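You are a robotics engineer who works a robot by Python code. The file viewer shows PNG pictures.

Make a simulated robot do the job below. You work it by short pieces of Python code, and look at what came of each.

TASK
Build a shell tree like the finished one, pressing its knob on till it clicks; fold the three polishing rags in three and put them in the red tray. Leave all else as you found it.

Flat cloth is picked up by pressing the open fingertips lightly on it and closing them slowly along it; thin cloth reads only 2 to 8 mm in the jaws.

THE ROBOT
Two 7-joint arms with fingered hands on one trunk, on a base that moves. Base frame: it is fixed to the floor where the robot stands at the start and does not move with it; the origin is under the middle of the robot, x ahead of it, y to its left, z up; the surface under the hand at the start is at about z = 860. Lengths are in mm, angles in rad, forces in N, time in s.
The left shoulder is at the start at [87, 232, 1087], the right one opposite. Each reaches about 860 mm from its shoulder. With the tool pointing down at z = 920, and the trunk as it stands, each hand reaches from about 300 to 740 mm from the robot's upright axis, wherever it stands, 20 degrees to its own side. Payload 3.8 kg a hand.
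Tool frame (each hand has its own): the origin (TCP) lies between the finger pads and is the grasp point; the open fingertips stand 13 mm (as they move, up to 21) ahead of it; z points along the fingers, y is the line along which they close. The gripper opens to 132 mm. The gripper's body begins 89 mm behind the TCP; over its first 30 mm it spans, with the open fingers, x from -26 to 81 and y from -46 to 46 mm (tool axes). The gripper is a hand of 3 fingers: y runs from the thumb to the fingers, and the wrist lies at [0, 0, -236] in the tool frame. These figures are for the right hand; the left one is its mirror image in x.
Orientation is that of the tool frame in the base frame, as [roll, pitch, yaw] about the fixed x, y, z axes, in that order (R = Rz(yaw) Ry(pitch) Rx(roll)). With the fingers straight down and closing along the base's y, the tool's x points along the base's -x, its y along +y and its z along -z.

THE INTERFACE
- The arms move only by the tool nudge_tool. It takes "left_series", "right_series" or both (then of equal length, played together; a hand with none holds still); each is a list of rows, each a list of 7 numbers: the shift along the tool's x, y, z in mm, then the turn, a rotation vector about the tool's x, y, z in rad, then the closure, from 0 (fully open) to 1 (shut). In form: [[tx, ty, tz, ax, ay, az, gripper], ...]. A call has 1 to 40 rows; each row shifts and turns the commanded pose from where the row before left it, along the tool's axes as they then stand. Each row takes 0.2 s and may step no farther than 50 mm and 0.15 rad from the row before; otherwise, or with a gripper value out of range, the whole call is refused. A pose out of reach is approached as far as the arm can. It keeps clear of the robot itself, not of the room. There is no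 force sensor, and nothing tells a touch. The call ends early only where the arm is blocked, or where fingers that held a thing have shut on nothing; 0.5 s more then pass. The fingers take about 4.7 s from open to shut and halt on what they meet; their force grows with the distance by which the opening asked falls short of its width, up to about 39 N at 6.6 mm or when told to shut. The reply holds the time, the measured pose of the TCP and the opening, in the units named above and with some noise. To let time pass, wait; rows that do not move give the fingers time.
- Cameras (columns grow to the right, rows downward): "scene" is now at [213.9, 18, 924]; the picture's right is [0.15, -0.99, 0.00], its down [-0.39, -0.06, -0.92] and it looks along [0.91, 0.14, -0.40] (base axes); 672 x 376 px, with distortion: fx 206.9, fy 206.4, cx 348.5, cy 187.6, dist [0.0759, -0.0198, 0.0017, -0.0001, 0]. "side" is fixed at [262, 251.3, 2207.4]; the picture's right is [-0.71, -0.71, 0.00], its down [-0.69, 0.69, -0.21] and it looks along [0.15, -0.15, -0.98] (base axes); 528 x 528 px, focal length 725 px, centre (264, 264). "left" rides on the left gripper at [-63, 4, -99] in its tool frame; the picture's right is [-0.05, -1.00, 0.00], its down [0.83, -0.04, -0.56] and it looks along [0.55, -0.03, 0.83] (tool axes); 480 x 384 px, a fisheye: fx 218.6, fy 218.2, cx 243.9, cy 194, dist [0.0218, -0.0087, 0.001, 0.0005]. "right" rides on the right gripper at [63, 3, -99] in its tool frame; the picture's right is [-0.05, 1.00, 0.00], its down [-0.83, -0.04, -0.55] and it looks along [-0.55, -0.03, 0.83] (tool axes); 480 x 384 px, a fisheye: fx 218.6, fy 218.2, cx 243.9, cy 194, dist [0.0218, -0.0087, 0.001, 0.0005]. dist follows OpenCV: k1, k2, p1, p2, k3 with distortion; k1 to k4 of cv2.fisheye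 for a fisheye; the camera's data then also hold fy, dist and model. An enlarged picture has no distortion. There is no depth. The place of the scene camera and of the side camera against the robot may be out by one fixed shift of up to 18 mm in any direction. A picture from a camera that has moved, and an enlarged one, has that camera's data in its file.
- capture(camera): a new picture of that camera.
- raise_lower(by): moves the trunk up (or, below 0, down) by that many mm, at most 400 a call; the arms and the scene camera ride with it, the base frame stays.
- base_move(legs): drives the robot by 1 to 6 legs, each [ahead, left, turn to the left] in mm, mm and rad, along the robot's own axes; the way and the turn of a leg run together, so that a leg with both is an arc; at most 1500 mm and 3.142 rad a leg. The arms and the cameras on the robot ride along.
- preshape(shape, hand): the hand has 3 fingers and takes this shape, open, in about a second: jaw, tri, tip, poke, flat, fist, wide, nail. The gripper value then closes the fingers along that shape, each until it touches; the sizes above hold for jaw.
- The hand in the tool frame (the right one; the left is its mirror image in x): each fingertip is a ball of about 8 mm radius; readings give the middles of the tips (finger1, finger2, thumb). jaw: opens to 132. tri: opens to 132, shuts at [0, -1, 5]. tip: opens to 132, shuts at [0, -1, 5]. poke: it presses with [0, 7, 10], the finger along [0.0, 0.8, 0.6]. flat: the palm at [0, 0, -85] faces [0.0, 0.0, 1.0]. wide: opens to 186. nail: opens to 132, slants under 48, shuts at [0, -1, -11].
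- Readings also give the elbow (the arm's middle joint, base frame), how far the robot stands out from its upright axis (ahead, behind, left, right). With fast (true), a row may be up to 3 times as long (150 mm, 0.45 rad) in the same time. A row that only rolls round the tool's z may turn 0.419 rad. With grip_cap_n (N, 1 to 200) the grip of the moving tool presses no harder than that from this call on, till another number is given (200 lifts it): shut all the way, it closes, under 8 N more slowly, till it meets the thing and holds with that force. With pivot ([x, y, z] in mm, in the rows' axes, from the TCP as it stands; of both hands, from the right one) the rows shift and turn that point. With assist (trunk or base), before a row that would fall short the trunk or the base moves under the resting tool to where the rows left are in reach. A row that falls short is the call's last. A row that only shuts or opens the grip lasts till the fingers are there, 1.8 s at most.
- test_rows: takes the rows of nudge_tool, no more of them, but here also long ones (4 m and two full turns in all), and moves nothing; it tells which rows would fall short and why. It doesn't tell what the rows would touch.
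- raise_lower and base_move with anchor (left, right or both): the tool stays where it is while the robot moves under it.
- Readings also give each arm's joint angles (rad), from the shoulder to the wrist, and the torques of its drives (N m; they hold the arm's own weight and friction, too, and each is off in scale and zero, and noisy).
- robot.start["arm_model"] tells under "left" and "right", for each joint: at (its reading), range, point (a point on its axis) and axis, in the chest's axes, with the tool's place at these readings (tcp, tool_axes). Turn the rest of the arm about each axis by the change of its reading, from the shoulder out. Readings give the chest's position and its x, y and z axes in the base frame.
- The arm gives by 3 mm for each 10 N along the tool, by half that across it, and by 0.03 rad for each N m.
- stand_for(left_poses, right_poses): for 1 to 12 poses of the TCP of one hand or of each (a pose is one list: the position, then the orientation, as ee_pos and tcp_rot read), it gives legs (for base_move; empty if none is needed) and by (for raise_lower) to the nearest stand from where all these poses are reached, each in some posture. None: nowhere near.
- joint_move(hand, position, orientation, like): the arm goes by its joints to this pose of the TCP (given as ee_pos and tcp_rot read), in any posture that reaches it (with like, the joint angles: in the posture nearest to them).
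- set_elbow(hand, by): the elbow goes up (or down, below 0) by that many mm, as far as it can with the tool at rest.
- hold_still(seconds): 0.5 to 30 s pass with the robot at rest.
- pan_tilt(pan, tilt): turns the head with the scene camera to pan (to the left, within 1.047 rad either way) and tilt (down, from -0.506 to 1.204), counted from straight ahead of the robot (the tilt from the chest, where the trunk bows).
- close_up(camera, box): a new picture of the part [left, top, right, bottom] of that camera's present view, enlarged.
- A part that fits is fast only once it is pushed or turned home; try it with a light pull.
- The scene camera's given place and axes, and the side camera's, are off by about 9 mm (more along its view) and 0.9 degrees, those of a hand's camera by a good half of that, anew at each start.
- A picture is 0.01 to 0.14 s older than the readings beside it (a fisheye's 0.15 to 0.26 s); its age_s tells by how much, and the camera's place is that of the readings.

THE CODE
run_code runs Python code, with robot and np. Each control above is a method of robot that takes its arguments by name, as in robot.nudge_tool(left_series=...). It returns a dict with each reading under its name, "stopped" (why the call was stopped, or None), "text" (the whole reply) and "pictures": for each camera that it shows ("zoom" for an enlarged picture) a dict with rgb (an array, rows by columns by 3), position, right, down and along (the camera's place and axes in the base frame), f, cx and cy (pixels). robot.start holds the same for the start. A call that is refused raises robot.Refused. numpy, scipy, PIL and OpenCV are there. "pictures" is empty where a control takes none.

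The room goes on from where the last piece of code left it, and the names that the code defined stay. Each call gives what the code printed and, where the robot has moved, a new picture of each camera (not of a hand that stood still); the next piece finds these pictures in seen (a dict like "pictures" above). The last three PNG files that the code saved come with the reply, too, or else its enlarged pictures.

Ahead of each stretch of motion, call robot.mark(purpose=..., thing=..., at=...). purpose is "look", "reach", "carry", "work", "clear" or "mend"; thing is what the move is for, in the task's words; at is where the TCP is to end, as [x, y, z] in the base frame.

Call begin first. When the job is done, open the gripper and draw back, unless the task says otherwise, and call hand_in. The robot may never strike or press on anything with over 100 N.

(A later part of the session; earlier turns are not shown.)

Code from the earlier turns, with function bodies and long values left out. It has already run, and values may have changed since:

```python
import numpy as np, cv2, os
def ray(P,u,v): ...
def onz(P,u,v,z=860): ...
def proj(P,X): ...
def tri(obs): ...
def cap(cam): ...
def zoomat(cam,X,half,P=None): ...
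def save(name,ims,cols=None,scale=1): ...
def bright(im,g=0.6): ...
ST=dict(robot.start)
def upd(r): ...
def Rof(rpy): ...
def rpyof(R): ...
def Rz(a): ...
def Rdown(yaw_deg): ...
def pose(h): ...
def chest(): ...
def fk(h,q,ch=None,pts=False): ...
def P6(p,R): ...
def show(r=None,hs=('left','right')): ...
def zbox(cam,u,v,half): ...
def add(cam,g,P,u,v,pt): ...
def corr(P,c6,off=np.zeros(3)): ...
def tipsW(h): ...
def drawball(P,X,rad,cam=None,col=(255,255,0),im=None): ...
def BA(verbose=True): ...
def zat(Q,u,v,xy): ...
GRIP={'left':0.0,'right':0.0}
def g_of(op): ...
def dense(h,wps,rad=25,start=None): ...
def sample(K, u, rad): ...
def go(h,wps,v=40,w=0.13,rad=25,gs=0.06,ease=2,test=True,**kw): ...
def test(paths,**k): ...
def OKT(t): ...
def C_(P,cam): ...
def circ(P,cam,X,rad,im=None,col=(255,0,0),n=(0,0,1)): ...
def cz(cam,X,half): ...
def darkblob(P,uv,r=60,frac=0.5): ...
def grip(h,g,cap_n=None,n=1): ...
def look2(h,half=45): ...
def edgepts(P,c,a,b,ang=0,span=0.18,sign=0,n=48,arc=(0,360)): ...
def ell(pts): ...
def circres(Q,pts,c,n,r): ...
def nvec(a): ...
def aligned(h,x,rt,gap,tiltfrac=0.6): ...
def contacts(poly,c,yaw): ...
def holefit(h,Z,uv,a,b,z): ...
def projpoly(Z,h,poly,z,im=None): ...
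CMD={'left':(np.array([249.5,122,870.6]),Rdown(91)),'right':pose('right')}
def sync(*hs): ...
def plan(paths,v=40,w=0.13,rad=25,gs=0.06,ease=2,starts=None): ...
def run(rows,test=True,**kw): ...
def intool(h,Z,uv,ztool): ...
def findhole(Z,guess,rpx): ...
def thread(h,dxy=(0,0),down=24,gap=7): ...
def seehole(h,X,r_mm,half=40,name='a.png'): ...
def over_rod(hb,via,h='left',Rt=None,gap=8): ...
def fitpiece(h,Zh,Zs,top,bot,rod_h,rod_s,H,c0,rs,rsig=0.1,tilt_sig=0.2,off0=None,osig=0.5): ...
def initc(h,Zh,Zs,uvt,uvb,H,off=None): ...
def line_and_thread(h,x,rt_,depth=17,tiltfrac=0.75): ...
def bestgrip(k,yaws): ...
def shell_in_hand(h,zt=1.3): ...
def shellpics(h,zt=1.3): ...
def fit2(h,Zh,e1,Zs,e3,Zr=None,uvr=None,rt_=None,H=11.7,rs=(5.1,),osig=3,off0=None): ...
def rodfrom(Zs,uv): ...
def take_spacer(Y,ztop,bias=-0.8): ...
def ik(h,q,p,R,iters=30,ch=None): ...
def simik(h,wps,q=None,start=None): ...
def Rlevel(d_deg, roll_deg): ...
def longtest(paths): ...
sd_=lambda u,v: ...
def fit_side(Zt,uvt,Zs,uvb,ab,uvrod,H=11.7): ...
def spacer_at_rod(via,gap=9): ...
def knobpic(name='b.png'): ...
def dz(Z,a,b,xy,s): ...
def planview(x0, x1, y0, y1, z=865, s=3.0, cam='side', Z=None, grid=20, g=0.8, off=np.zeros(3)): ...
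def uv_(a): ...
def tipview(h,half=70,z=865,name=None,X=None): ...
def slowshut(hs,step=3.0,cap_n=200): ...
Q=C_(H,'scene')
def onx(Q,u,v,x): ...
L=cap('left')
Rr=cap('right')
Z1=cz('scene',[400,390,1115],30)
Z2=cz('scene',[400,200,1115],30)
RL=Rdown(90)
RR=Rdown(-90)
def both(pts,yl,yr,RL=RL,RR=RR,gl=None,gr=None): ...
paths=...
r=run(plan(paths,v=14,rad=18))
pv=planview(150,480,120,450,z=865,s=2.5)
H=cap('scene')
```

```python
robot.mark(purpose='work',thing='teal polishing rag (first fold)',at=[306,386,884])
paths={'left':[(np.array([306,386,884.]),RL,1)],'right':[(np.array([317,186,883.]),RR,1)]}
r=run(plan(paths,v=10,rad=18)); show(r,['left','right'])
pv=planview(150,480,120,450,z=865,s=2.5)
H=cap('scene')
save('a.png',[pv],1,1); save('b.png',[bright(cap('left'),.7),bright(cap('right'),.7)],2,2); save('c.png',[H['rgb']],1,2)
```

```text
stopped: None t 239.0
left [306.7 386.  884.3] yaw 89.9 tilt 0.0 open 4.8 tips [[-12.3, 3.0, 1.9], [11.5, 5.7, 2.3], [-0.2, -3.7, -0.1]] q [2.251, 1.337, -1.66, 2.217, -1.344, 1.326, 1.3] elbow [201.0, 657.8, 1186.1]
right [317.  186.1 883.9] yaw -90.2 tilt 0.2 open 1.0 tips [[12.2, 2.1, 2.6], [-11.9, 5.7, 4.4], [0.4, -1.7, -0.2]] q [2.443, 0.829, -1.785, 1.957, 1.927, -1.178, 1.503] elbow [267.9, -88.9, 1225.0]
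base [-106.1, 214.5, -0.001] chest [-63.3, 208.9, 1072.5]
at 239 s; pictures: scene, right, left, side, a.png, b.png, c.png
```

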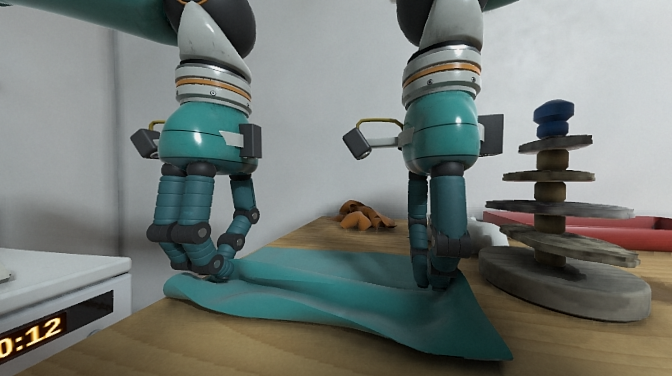

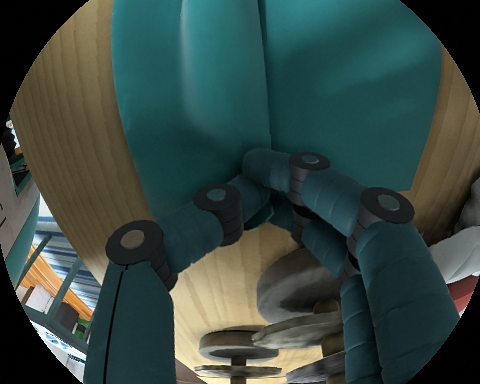

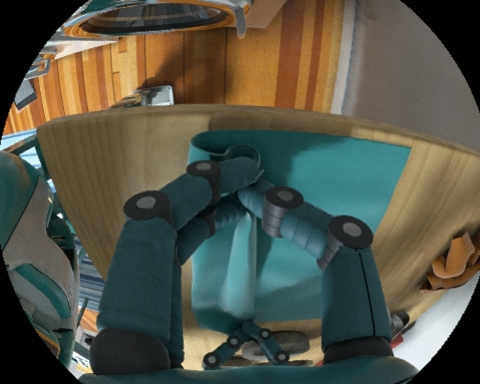

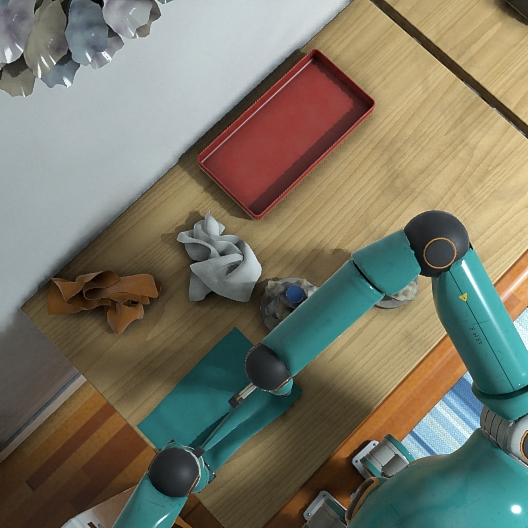

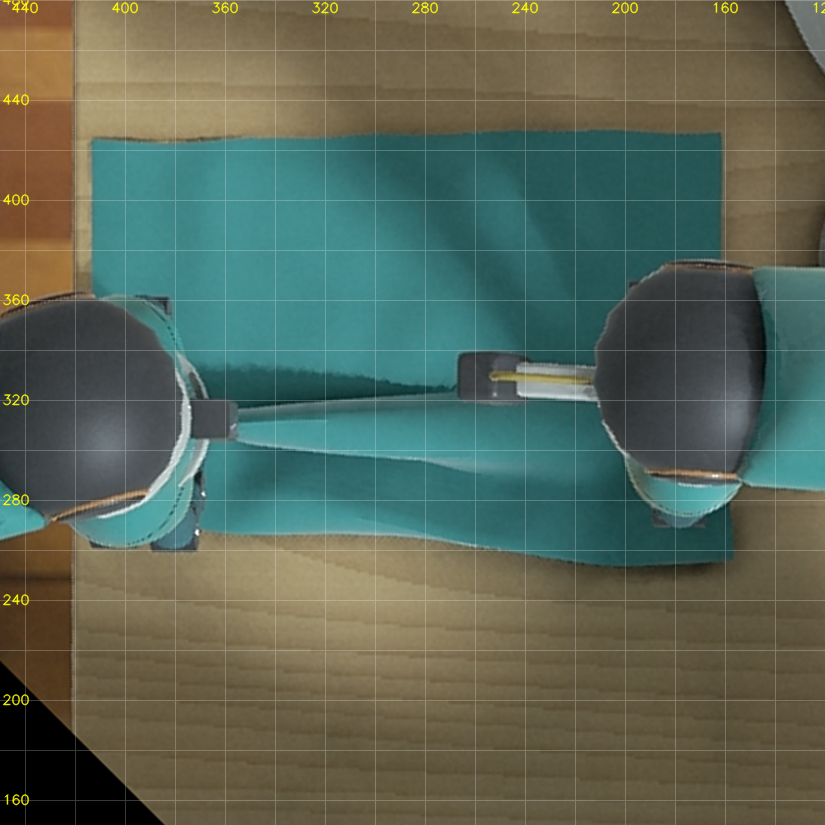

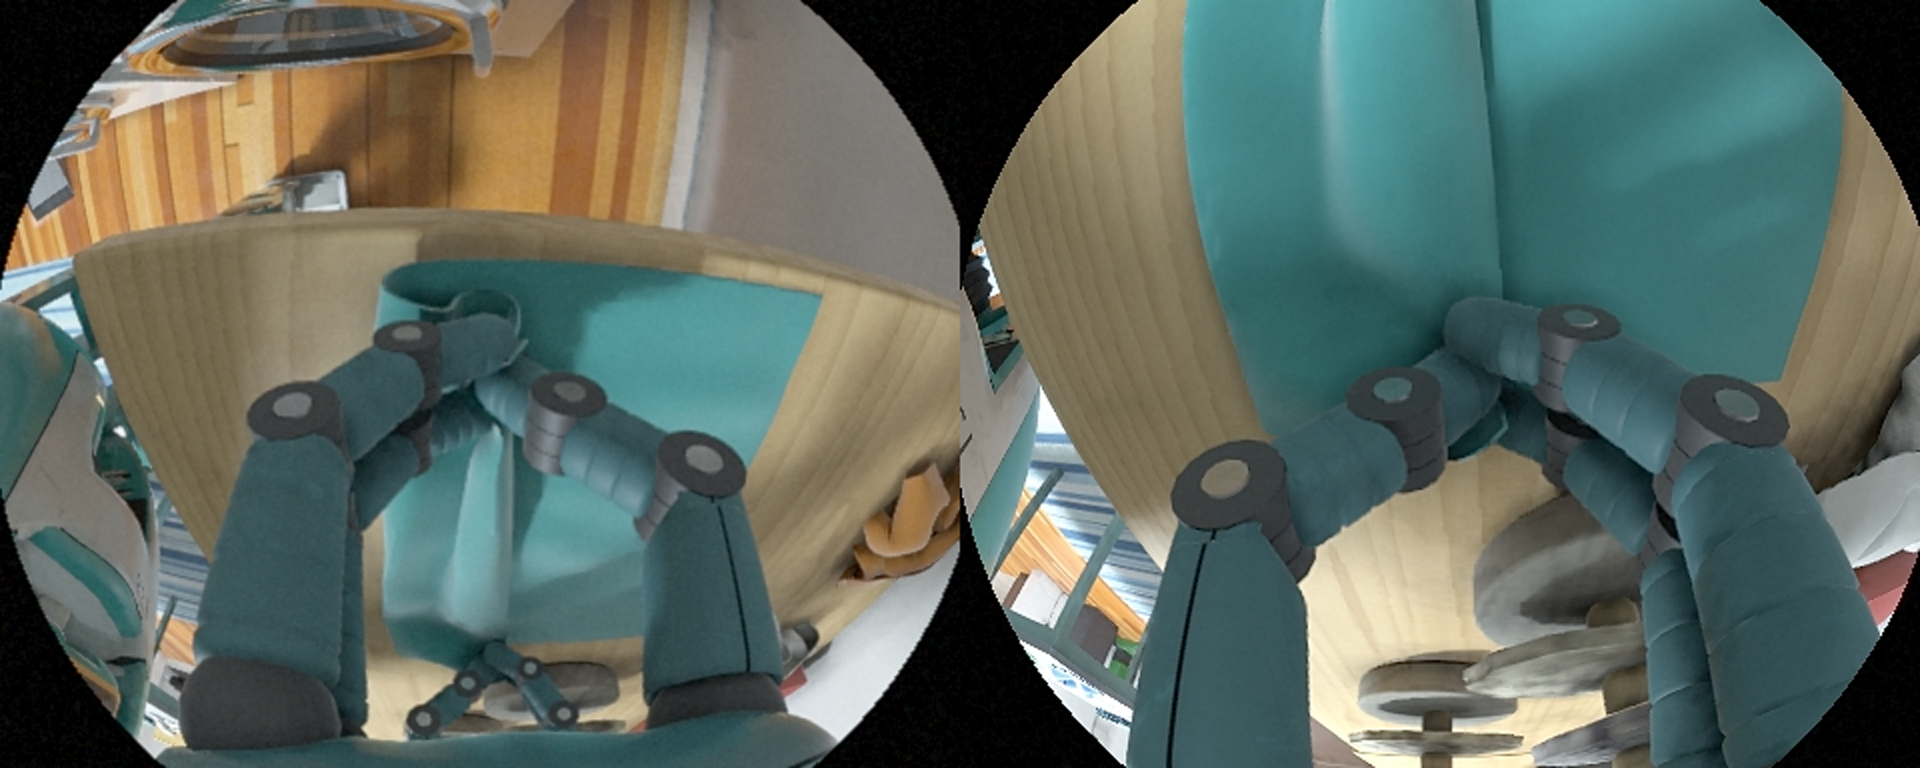

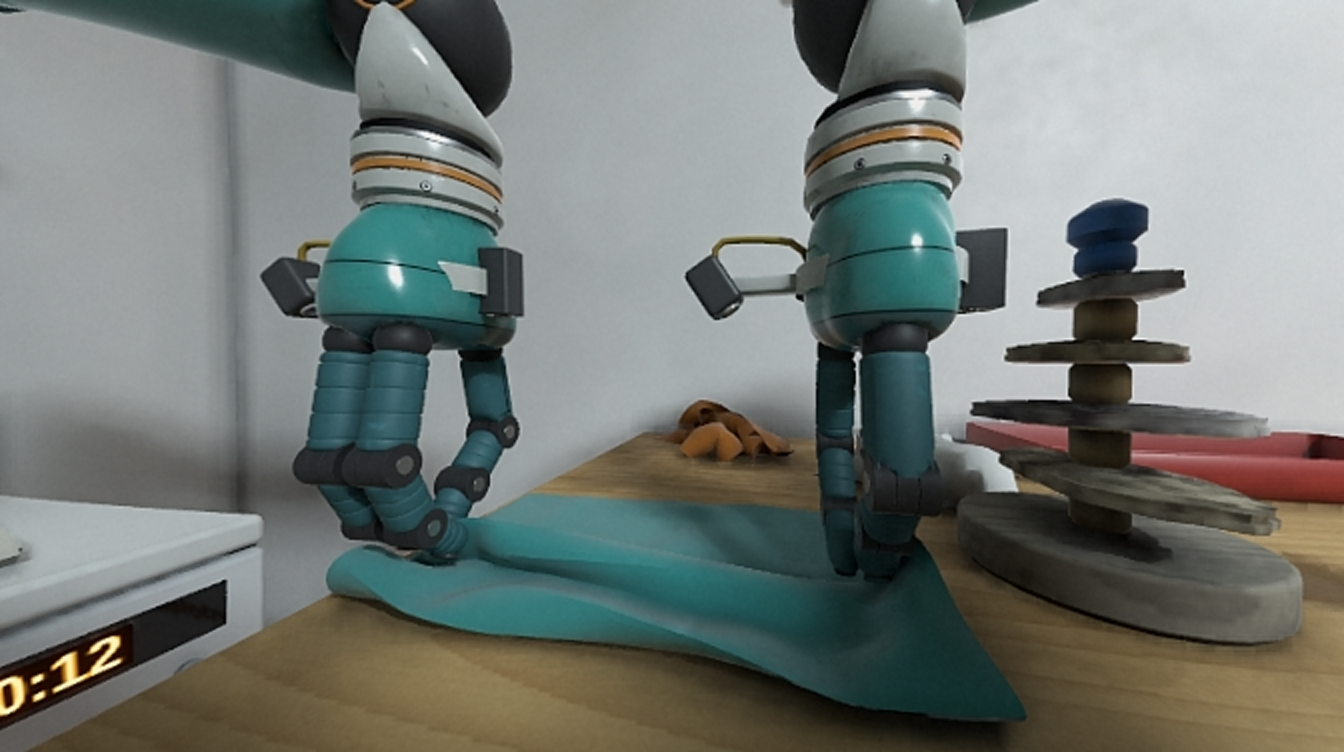

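```python
robot.mark(purpose='mend',thing='teal polishing rag (first fold, take out the wrinkle)',at=[298,386,885])
paths={'left':[(np.array([285,386,915.]),RL,1),(np.array([228,386,928.]),RL,1)],
       'right':[(np.array([298,188,915.]),RR,1),(np.array([245,188,936.]),RR,1)]}
r=run(plan(paths,v=16,rad=15))
A=[bright(cap('left'),.7),bright(cap('right'),.7)]
paths={'left':[(np.array([258,386,925.]),RL,1),(np.array([284,386,908.]),RL,1),(np.array([297,386,886.]),RL,1)],
       'right':[(np.array([272,188,932.]),RR,1),(np.array([303,187,912.]),RR,1),(np.array([319,186,885.]),RR,1)]}
r=run(plan(paths,v=14,rad=15)); show(r,['left','right'])
pv=planview(150,480,120,450,z=865,s=2.5)
H=cap('scene')
save('a.png',[pv],1,1); save('b.png',A+[bright(cap('left'),.7),bright(cap('right'),.7)],2,2); save('c.png',[H['rgb']],1,2)
```

```text
stopped: None t 243.4
left [297.  386.  885.8] yaw 89.9 tilt 0.1 open 4.8 tips [[-12.3, 3.0, 1.9], [11.5, 5.7, 2.3], [-0.2, -3.7, -0.1]] q [2.267, 1.347, -1.67, 2.25, -1.339, 1.321, 1.319] elbow [198.1, 660.0, 1189.0]
right [319.5 186.7 885.4] yaw -90.2 tilt 0.1 open 1.0 tips [[12.2, 2.1, 2.6], [-11.9, 5.7, 4.4], [0.4, -1.7, -0.2]] q [2.443, 0.827, -1.782, 1.946, 1.932, -1.183, 1.492] elbow [268.0, -89.1, 1225.2]
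base [-106.1, 214.5, -0.001] chest [-63.1, 208.9, 1072.6]
at 243 s; pictures: scene, left, side, a.png, b.png, c.png
```

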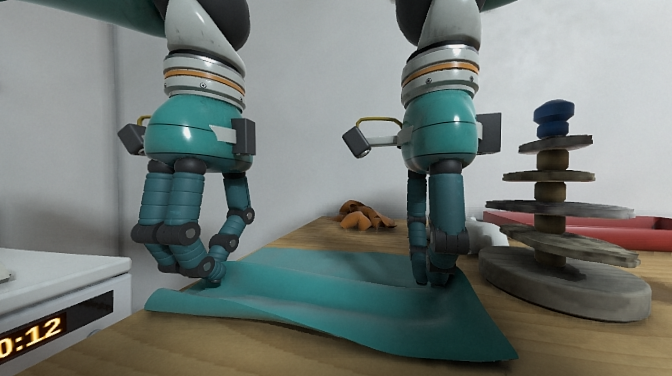

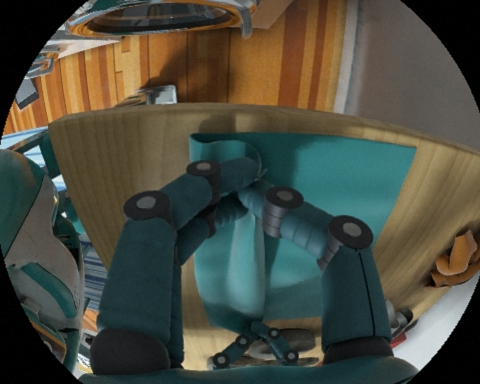

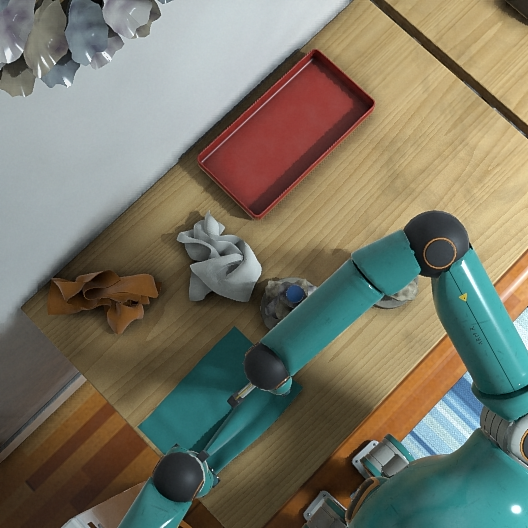

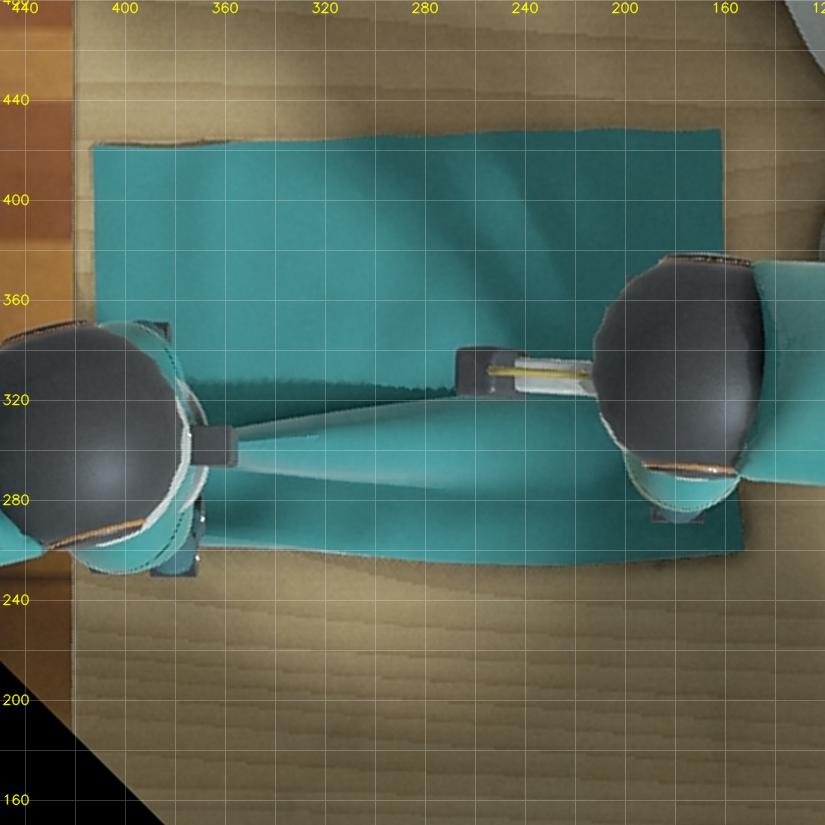

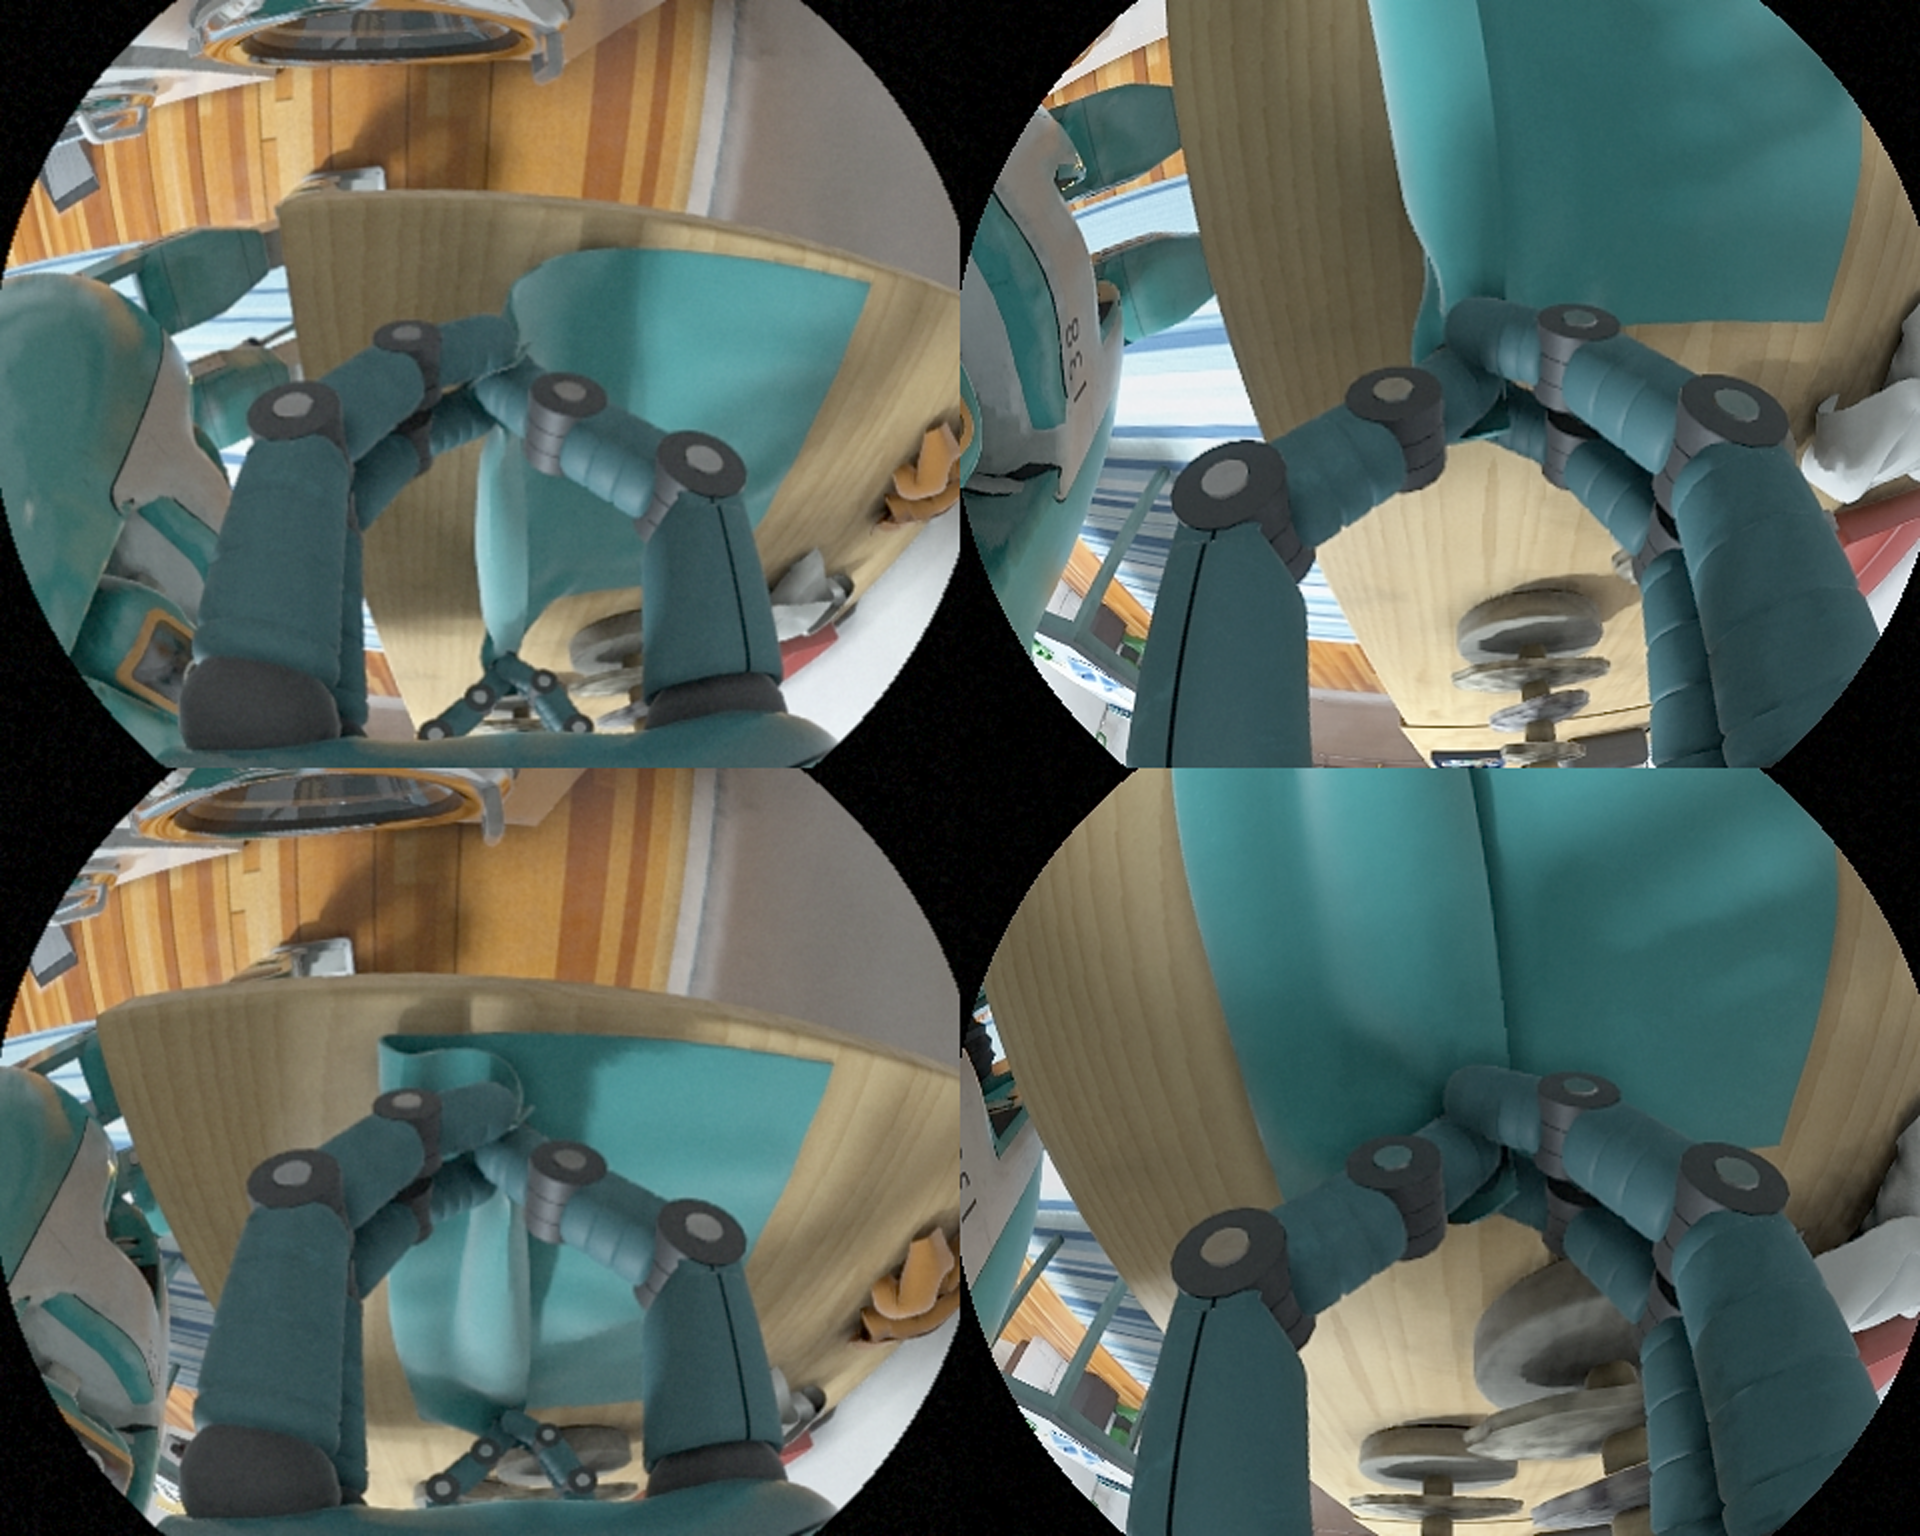

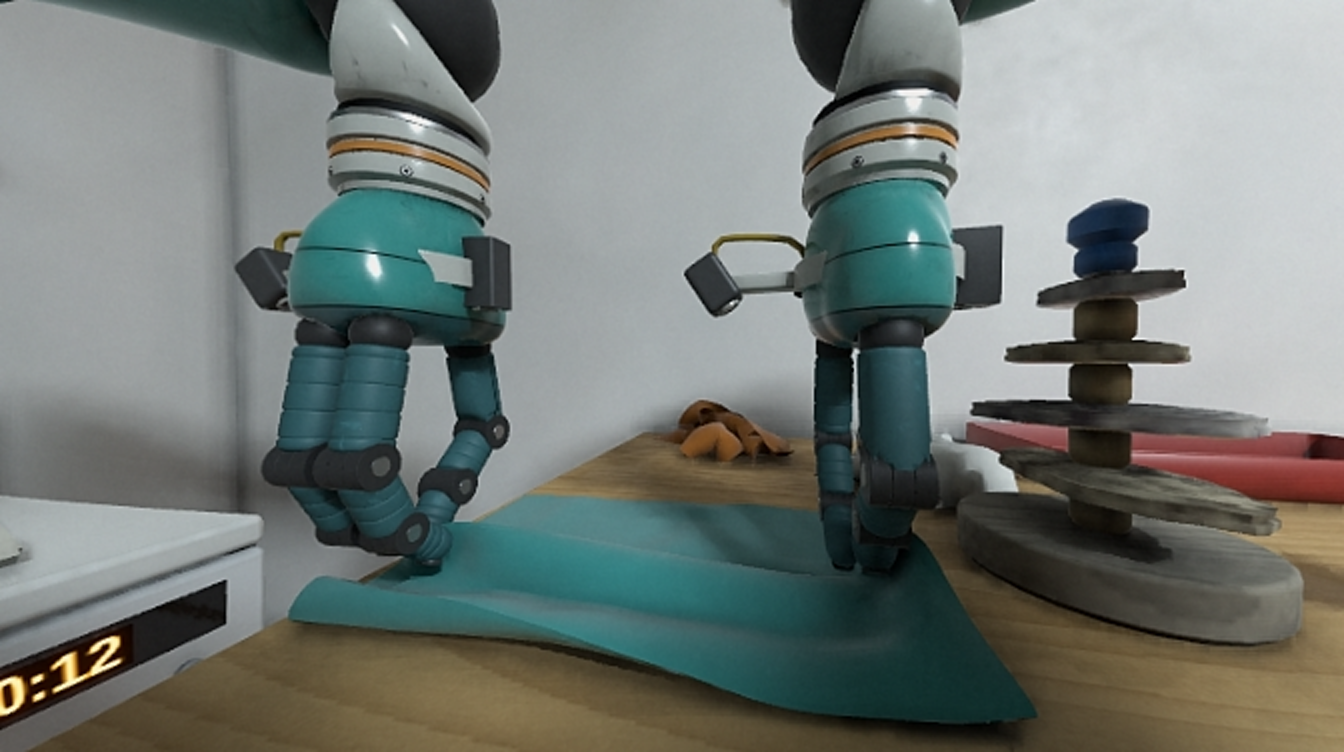

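```python
g29=g_of(29); print(g29)
robot.mark(purpose='clear',thing='teal polishing rag (let go of the first flap)',at=[400,388,915])
paths={'left':[(np.array([314,386,887.]),RL,g29),(np.array([345,387,892.]),RL,g29),(np.array([395,388,915.]),RL,g29)],
       'right':[(np.array([333,186,886.]),RR,g29),(np.array([358,186,893.]),RR,g29),(np.array([400,186,915.]),RR,g29)]}
rows=plan(paths,v=14,rad=10,gs=0.035); print(np.round(rows['left'],2))
r=run(rows); show(r,['left','right'])
pv=planview(150,480,120,450,z=865,s=2.5)
H=cap('scene')
save('a.png',[pv],1,1); save('b.png',[bright(cap('left'),.7),bright(cap('right'),.7)],2,2); save('c.png',[H['rgb']],1,2)
```

```text
0.7803030303030303
[[ -0.   -0.9  -0.1   0.    0.    0.    1. ]
 [ -0.   -1.7  -0.1   0.    0.    0.    1. ]
 [ -0.   -2.6  -0.1   0.    0.    0.    0.9]
 [ -0.   -2.6  -0.1   0.    0.    0.    0.9]
 [ -0.   -2.6  -0.2   0.    0.    0.    0.9]
 [ -0.   -2.6  -0.2   0.    0.    0.    0.8]
 [ -0.   -2.6  -0.2   0.    0.    0.    0.8]
 [ -0.1  -7.4  -0.9  -0.    0.    0.    0.8]
 [ -0.4 -13.2  -2.1   0.    0.    0.    0.8]
 [ -0.4 -13.   -3.    0.    0.    0.    0.8]
 [ -0.3 -12.3  -5.1   0.    0.    0.    0.8]
 [ -0.2 -12.2  -5.6   0.    0.    0.    0.8]
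 [ -0.2 -12.2  -5.6   0.    0.    0.    0.8]
 [ -0.2  -8.1  -3.7   0.    0.    0.    0.8]
 [ -0.1  -4.1  -1.9   0.    0.    0.    0.8]]
stopped: None t 246.8
left [395.  387.2 915.2] yaw 89.8 tilt 0.1 open 27.5 tips [[-12.8, 22.2, 5.8], [12.3, 21.9, 4.7], [0.2, -22.9, 4.0]] q [2.272, 1.222, -1.649, 1.848, -1.262, 1.412, 1.051] elbow [225.0, 630.1, 1190.0]
right [400.1 185.5 915.7] yaw -90.2 tilt 0.3 open 28.6 tips [[12.4, 22.3, 5.0], [-11.8, 22.1, 5.8], [0.0, -22.3, 3.9]] q [2.421, 0.787, -1.759, 1.618, 2.009, -1.309, 1.223] elbow [273.8, -77.1, 1218.0]
base [-106.2, 214.5, -0.001] chest [-63.3, 208.8, 1072.6]
at 247 s; pictures: scene, right, left, side, a.png, b.png, c.png
```

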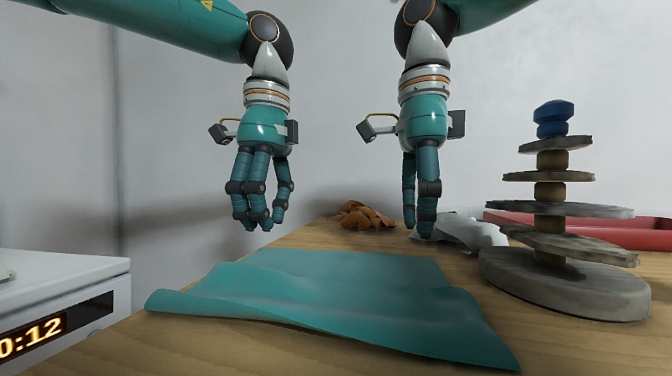

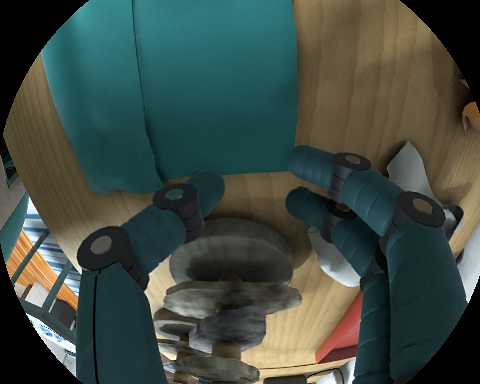

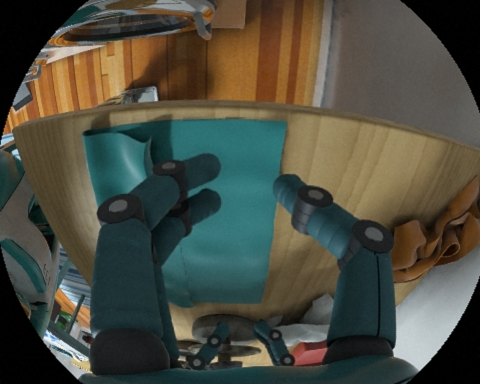

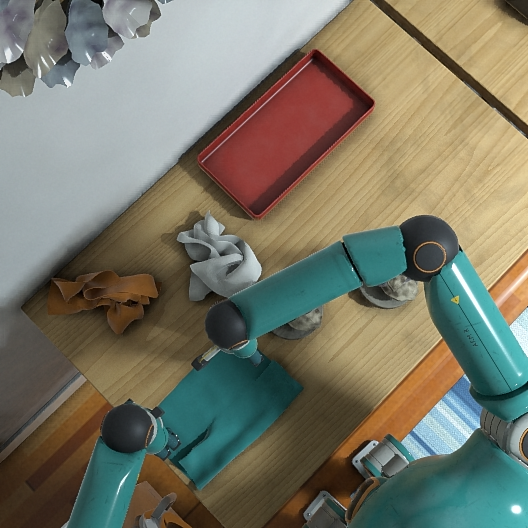

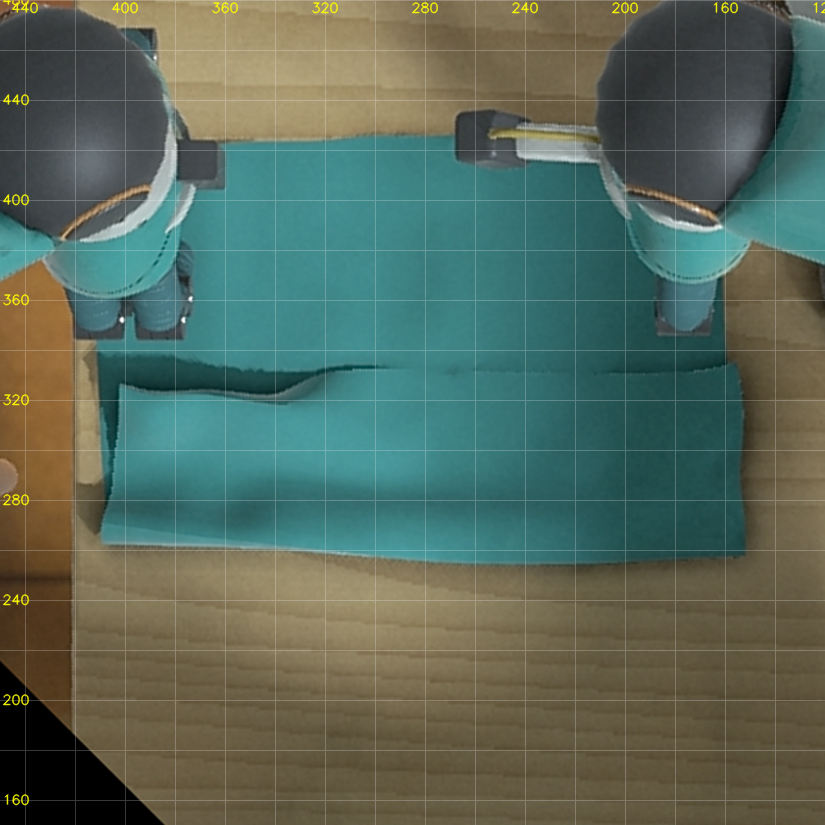

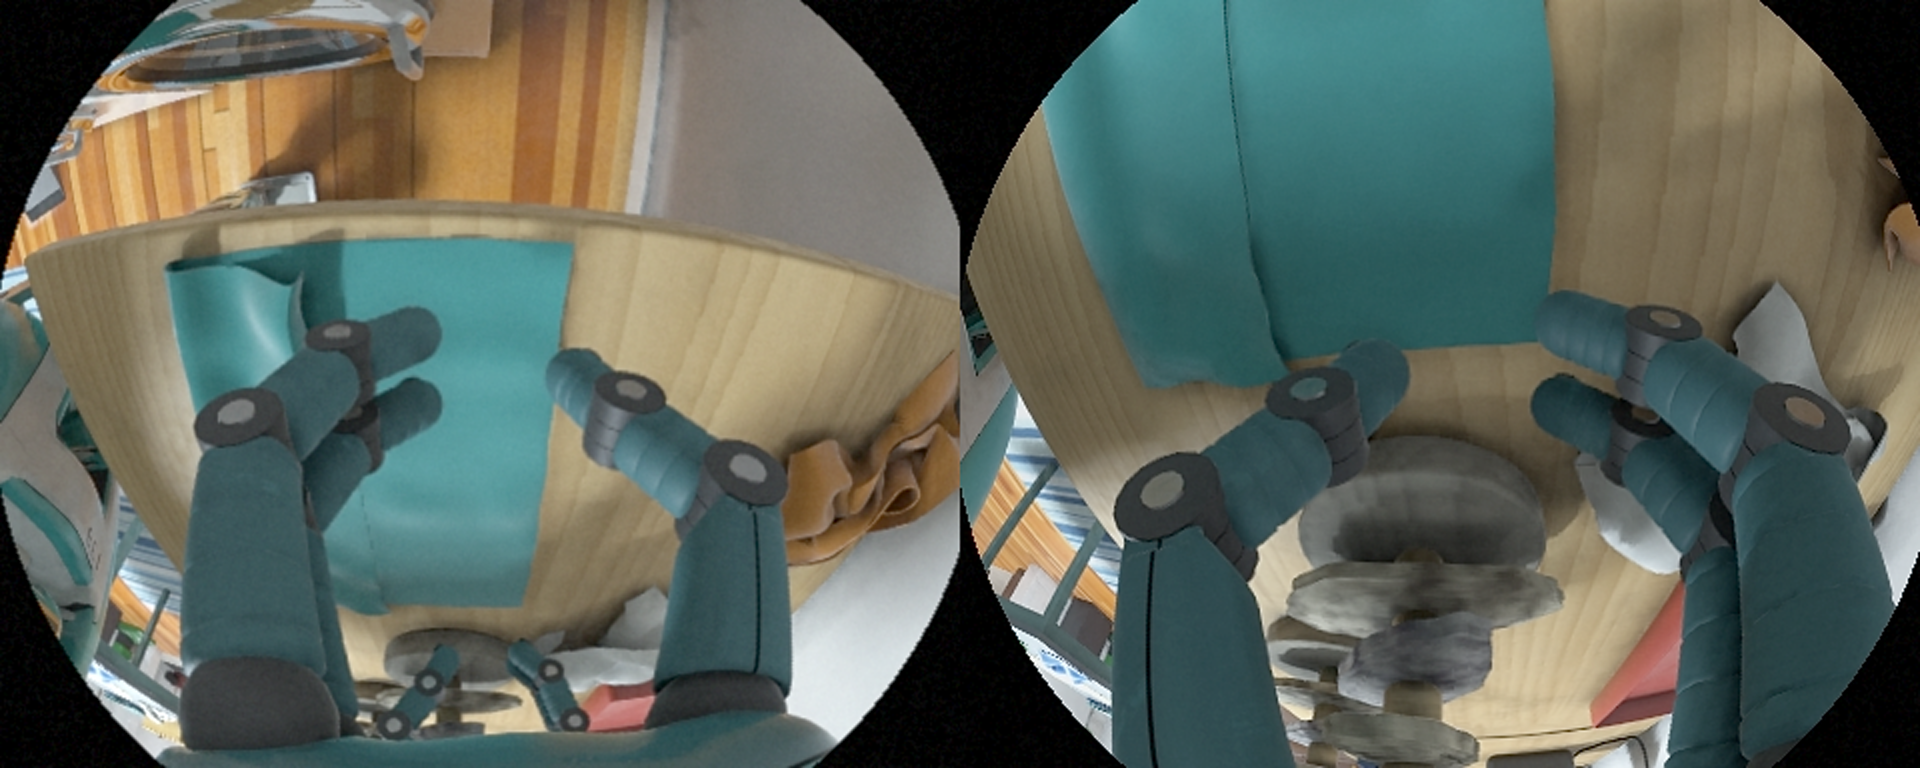

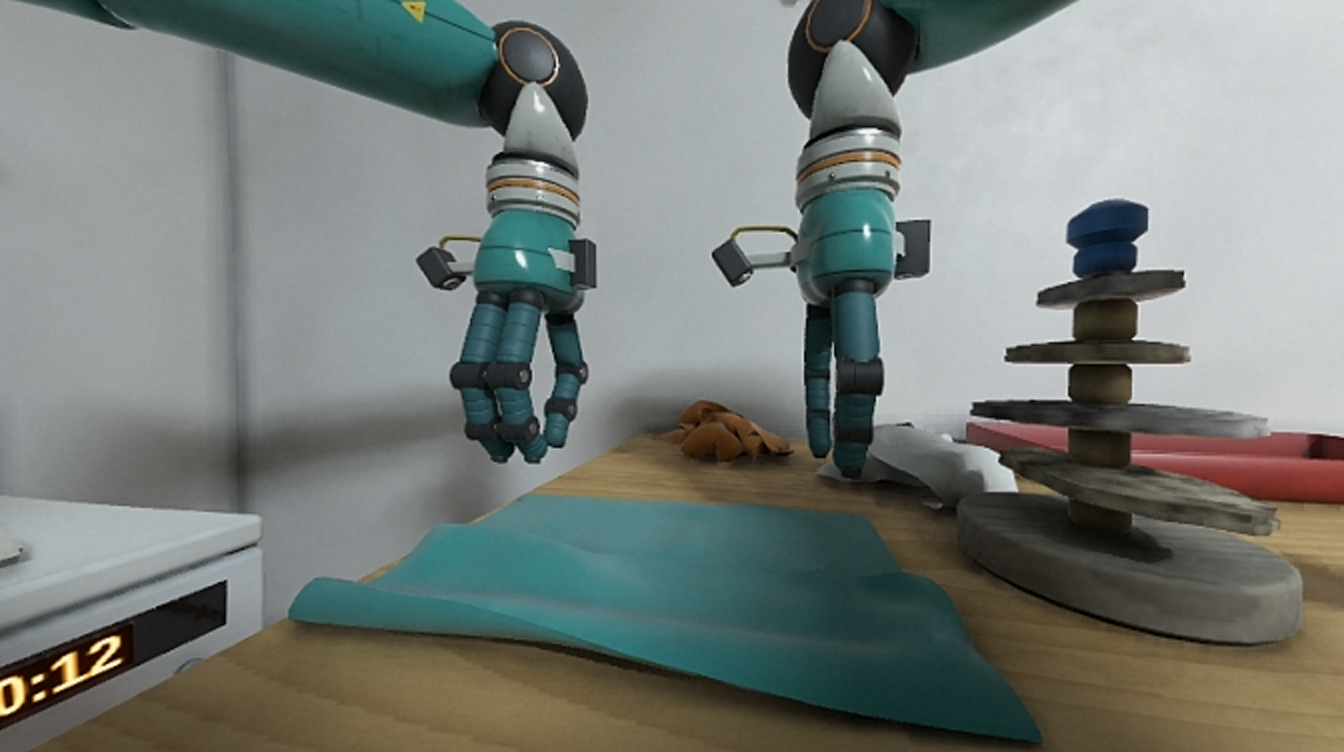

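```python
Z1=cz('left',[300,400,870],60); Z2=cz('scene',[310,380,875],60)
a=planview(320,460,340,440,z=864,s=5,cam='left',grid=10); b=planview(320,460,130,250,z=864,s=5,cam='right',grid=10)
save('a.png',[bright(Z1,.7),bright(Z2,.7)],2,1.5); save('b.png',[a,b],2,1)
```

```text
at 247 s; pictures: b.png
```

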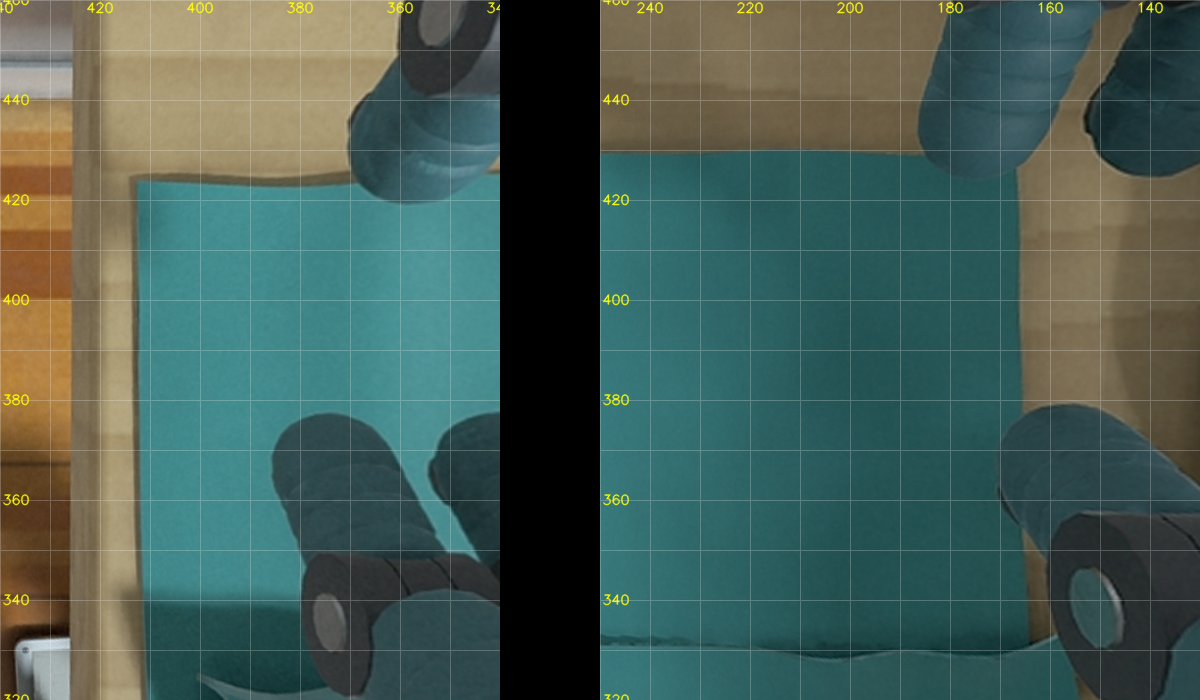

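```python
save('a.png',[bright(Z1,.7),bright(Z2,.7)],2,1.3)
```

```text
at 247 s; pictures: a.png
```

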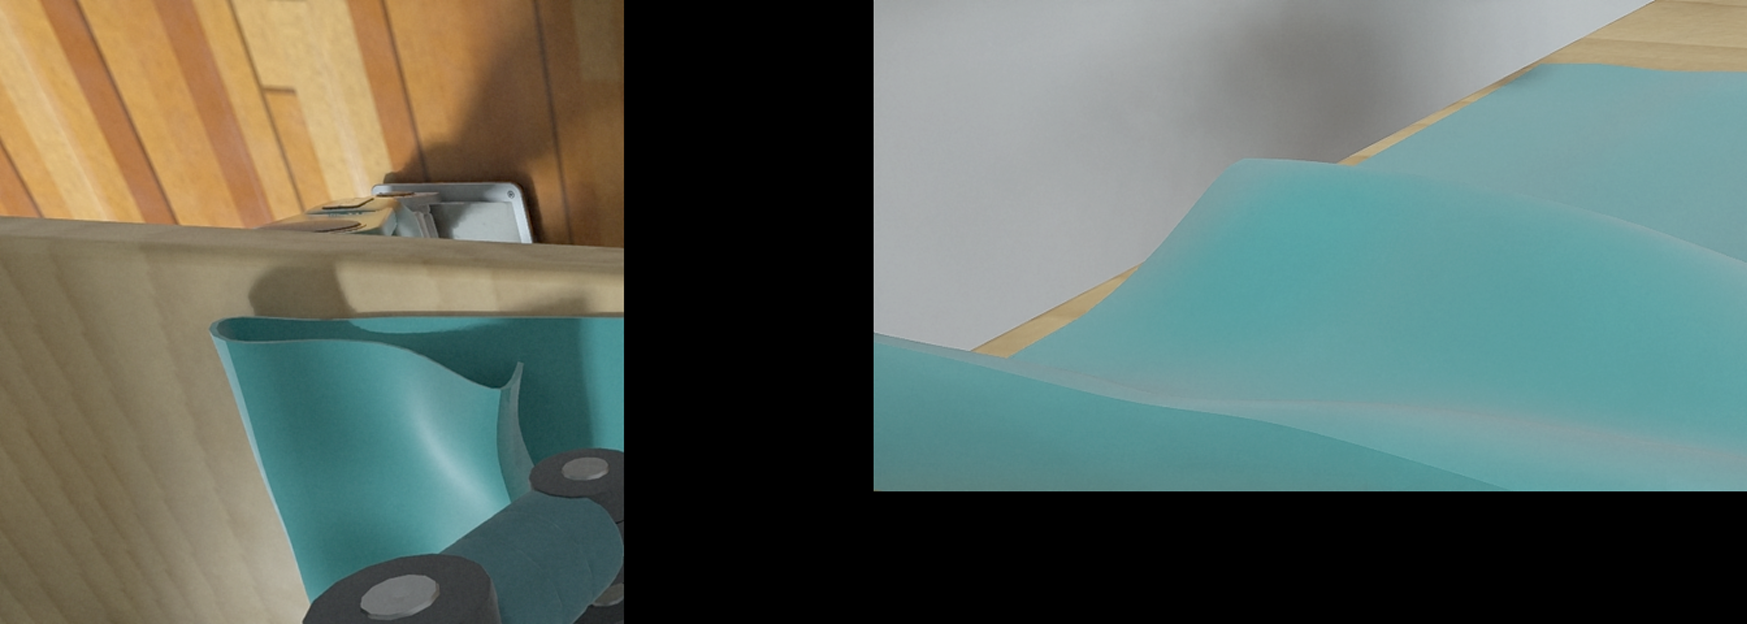

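```python
robot.mark(purpose='reach',thing='teal polishing rag (far corners)',at=[403,390,873])
paths={'left':[(np.array([403,390,890.]),RL,g29),(np.array([403,390,873.]),RL,g29)],
       'right':[(np.array([406,189,890.]),RR,g29),(np.array([406,189,873.]),RR,g29)]}
r=run(plan(paths,v=14,rad=8)); show(r,['left','right'])
Z1=cz('left',[403,390,865],70); Z2=cz('right',[406,189,865],70)
save('a.png',[bright(Z1,.7),bright(Z2,.7)],2,1.5)
```

```text
left measured - commanded [-0.4 -0.8  2.7] ang 0.003
   right measured - commanded [ 0.  -0.4  3. ] ang 0.009
stopped: None t 248.5
left [402.6 389.2 875.7] yaw 89.8 tilt 0.1 open 28.2 tips [[-12.3, 22.3, 5.8], [12.3, 21.9, 4.7], [0.2, -22.9, 4.0]] q [2.196, 1.196, -1.67, 1.834, -1.326, 1.346, 1.047] elbow [233.1, 627.0, 1172.0]
right [406.  188.6 876. ] yaw -90.2 tilt 0.4 open 28.9 tips [[12.4, 22.3, 5.0], [-11.8, 22.1, 5.8], [0.0, -22.3, 3.9]] q [2.351, 0.752, -1.777, 1.606, 1.946, -1.251, 1.237] elbow [284.0, -70.9, 1195.1]
base [-106.2, 214.5, -0.001] chest [-63.9, 208.9, 1072.8]
at 248 s; pictures: scene, right, left, side, a.png
```

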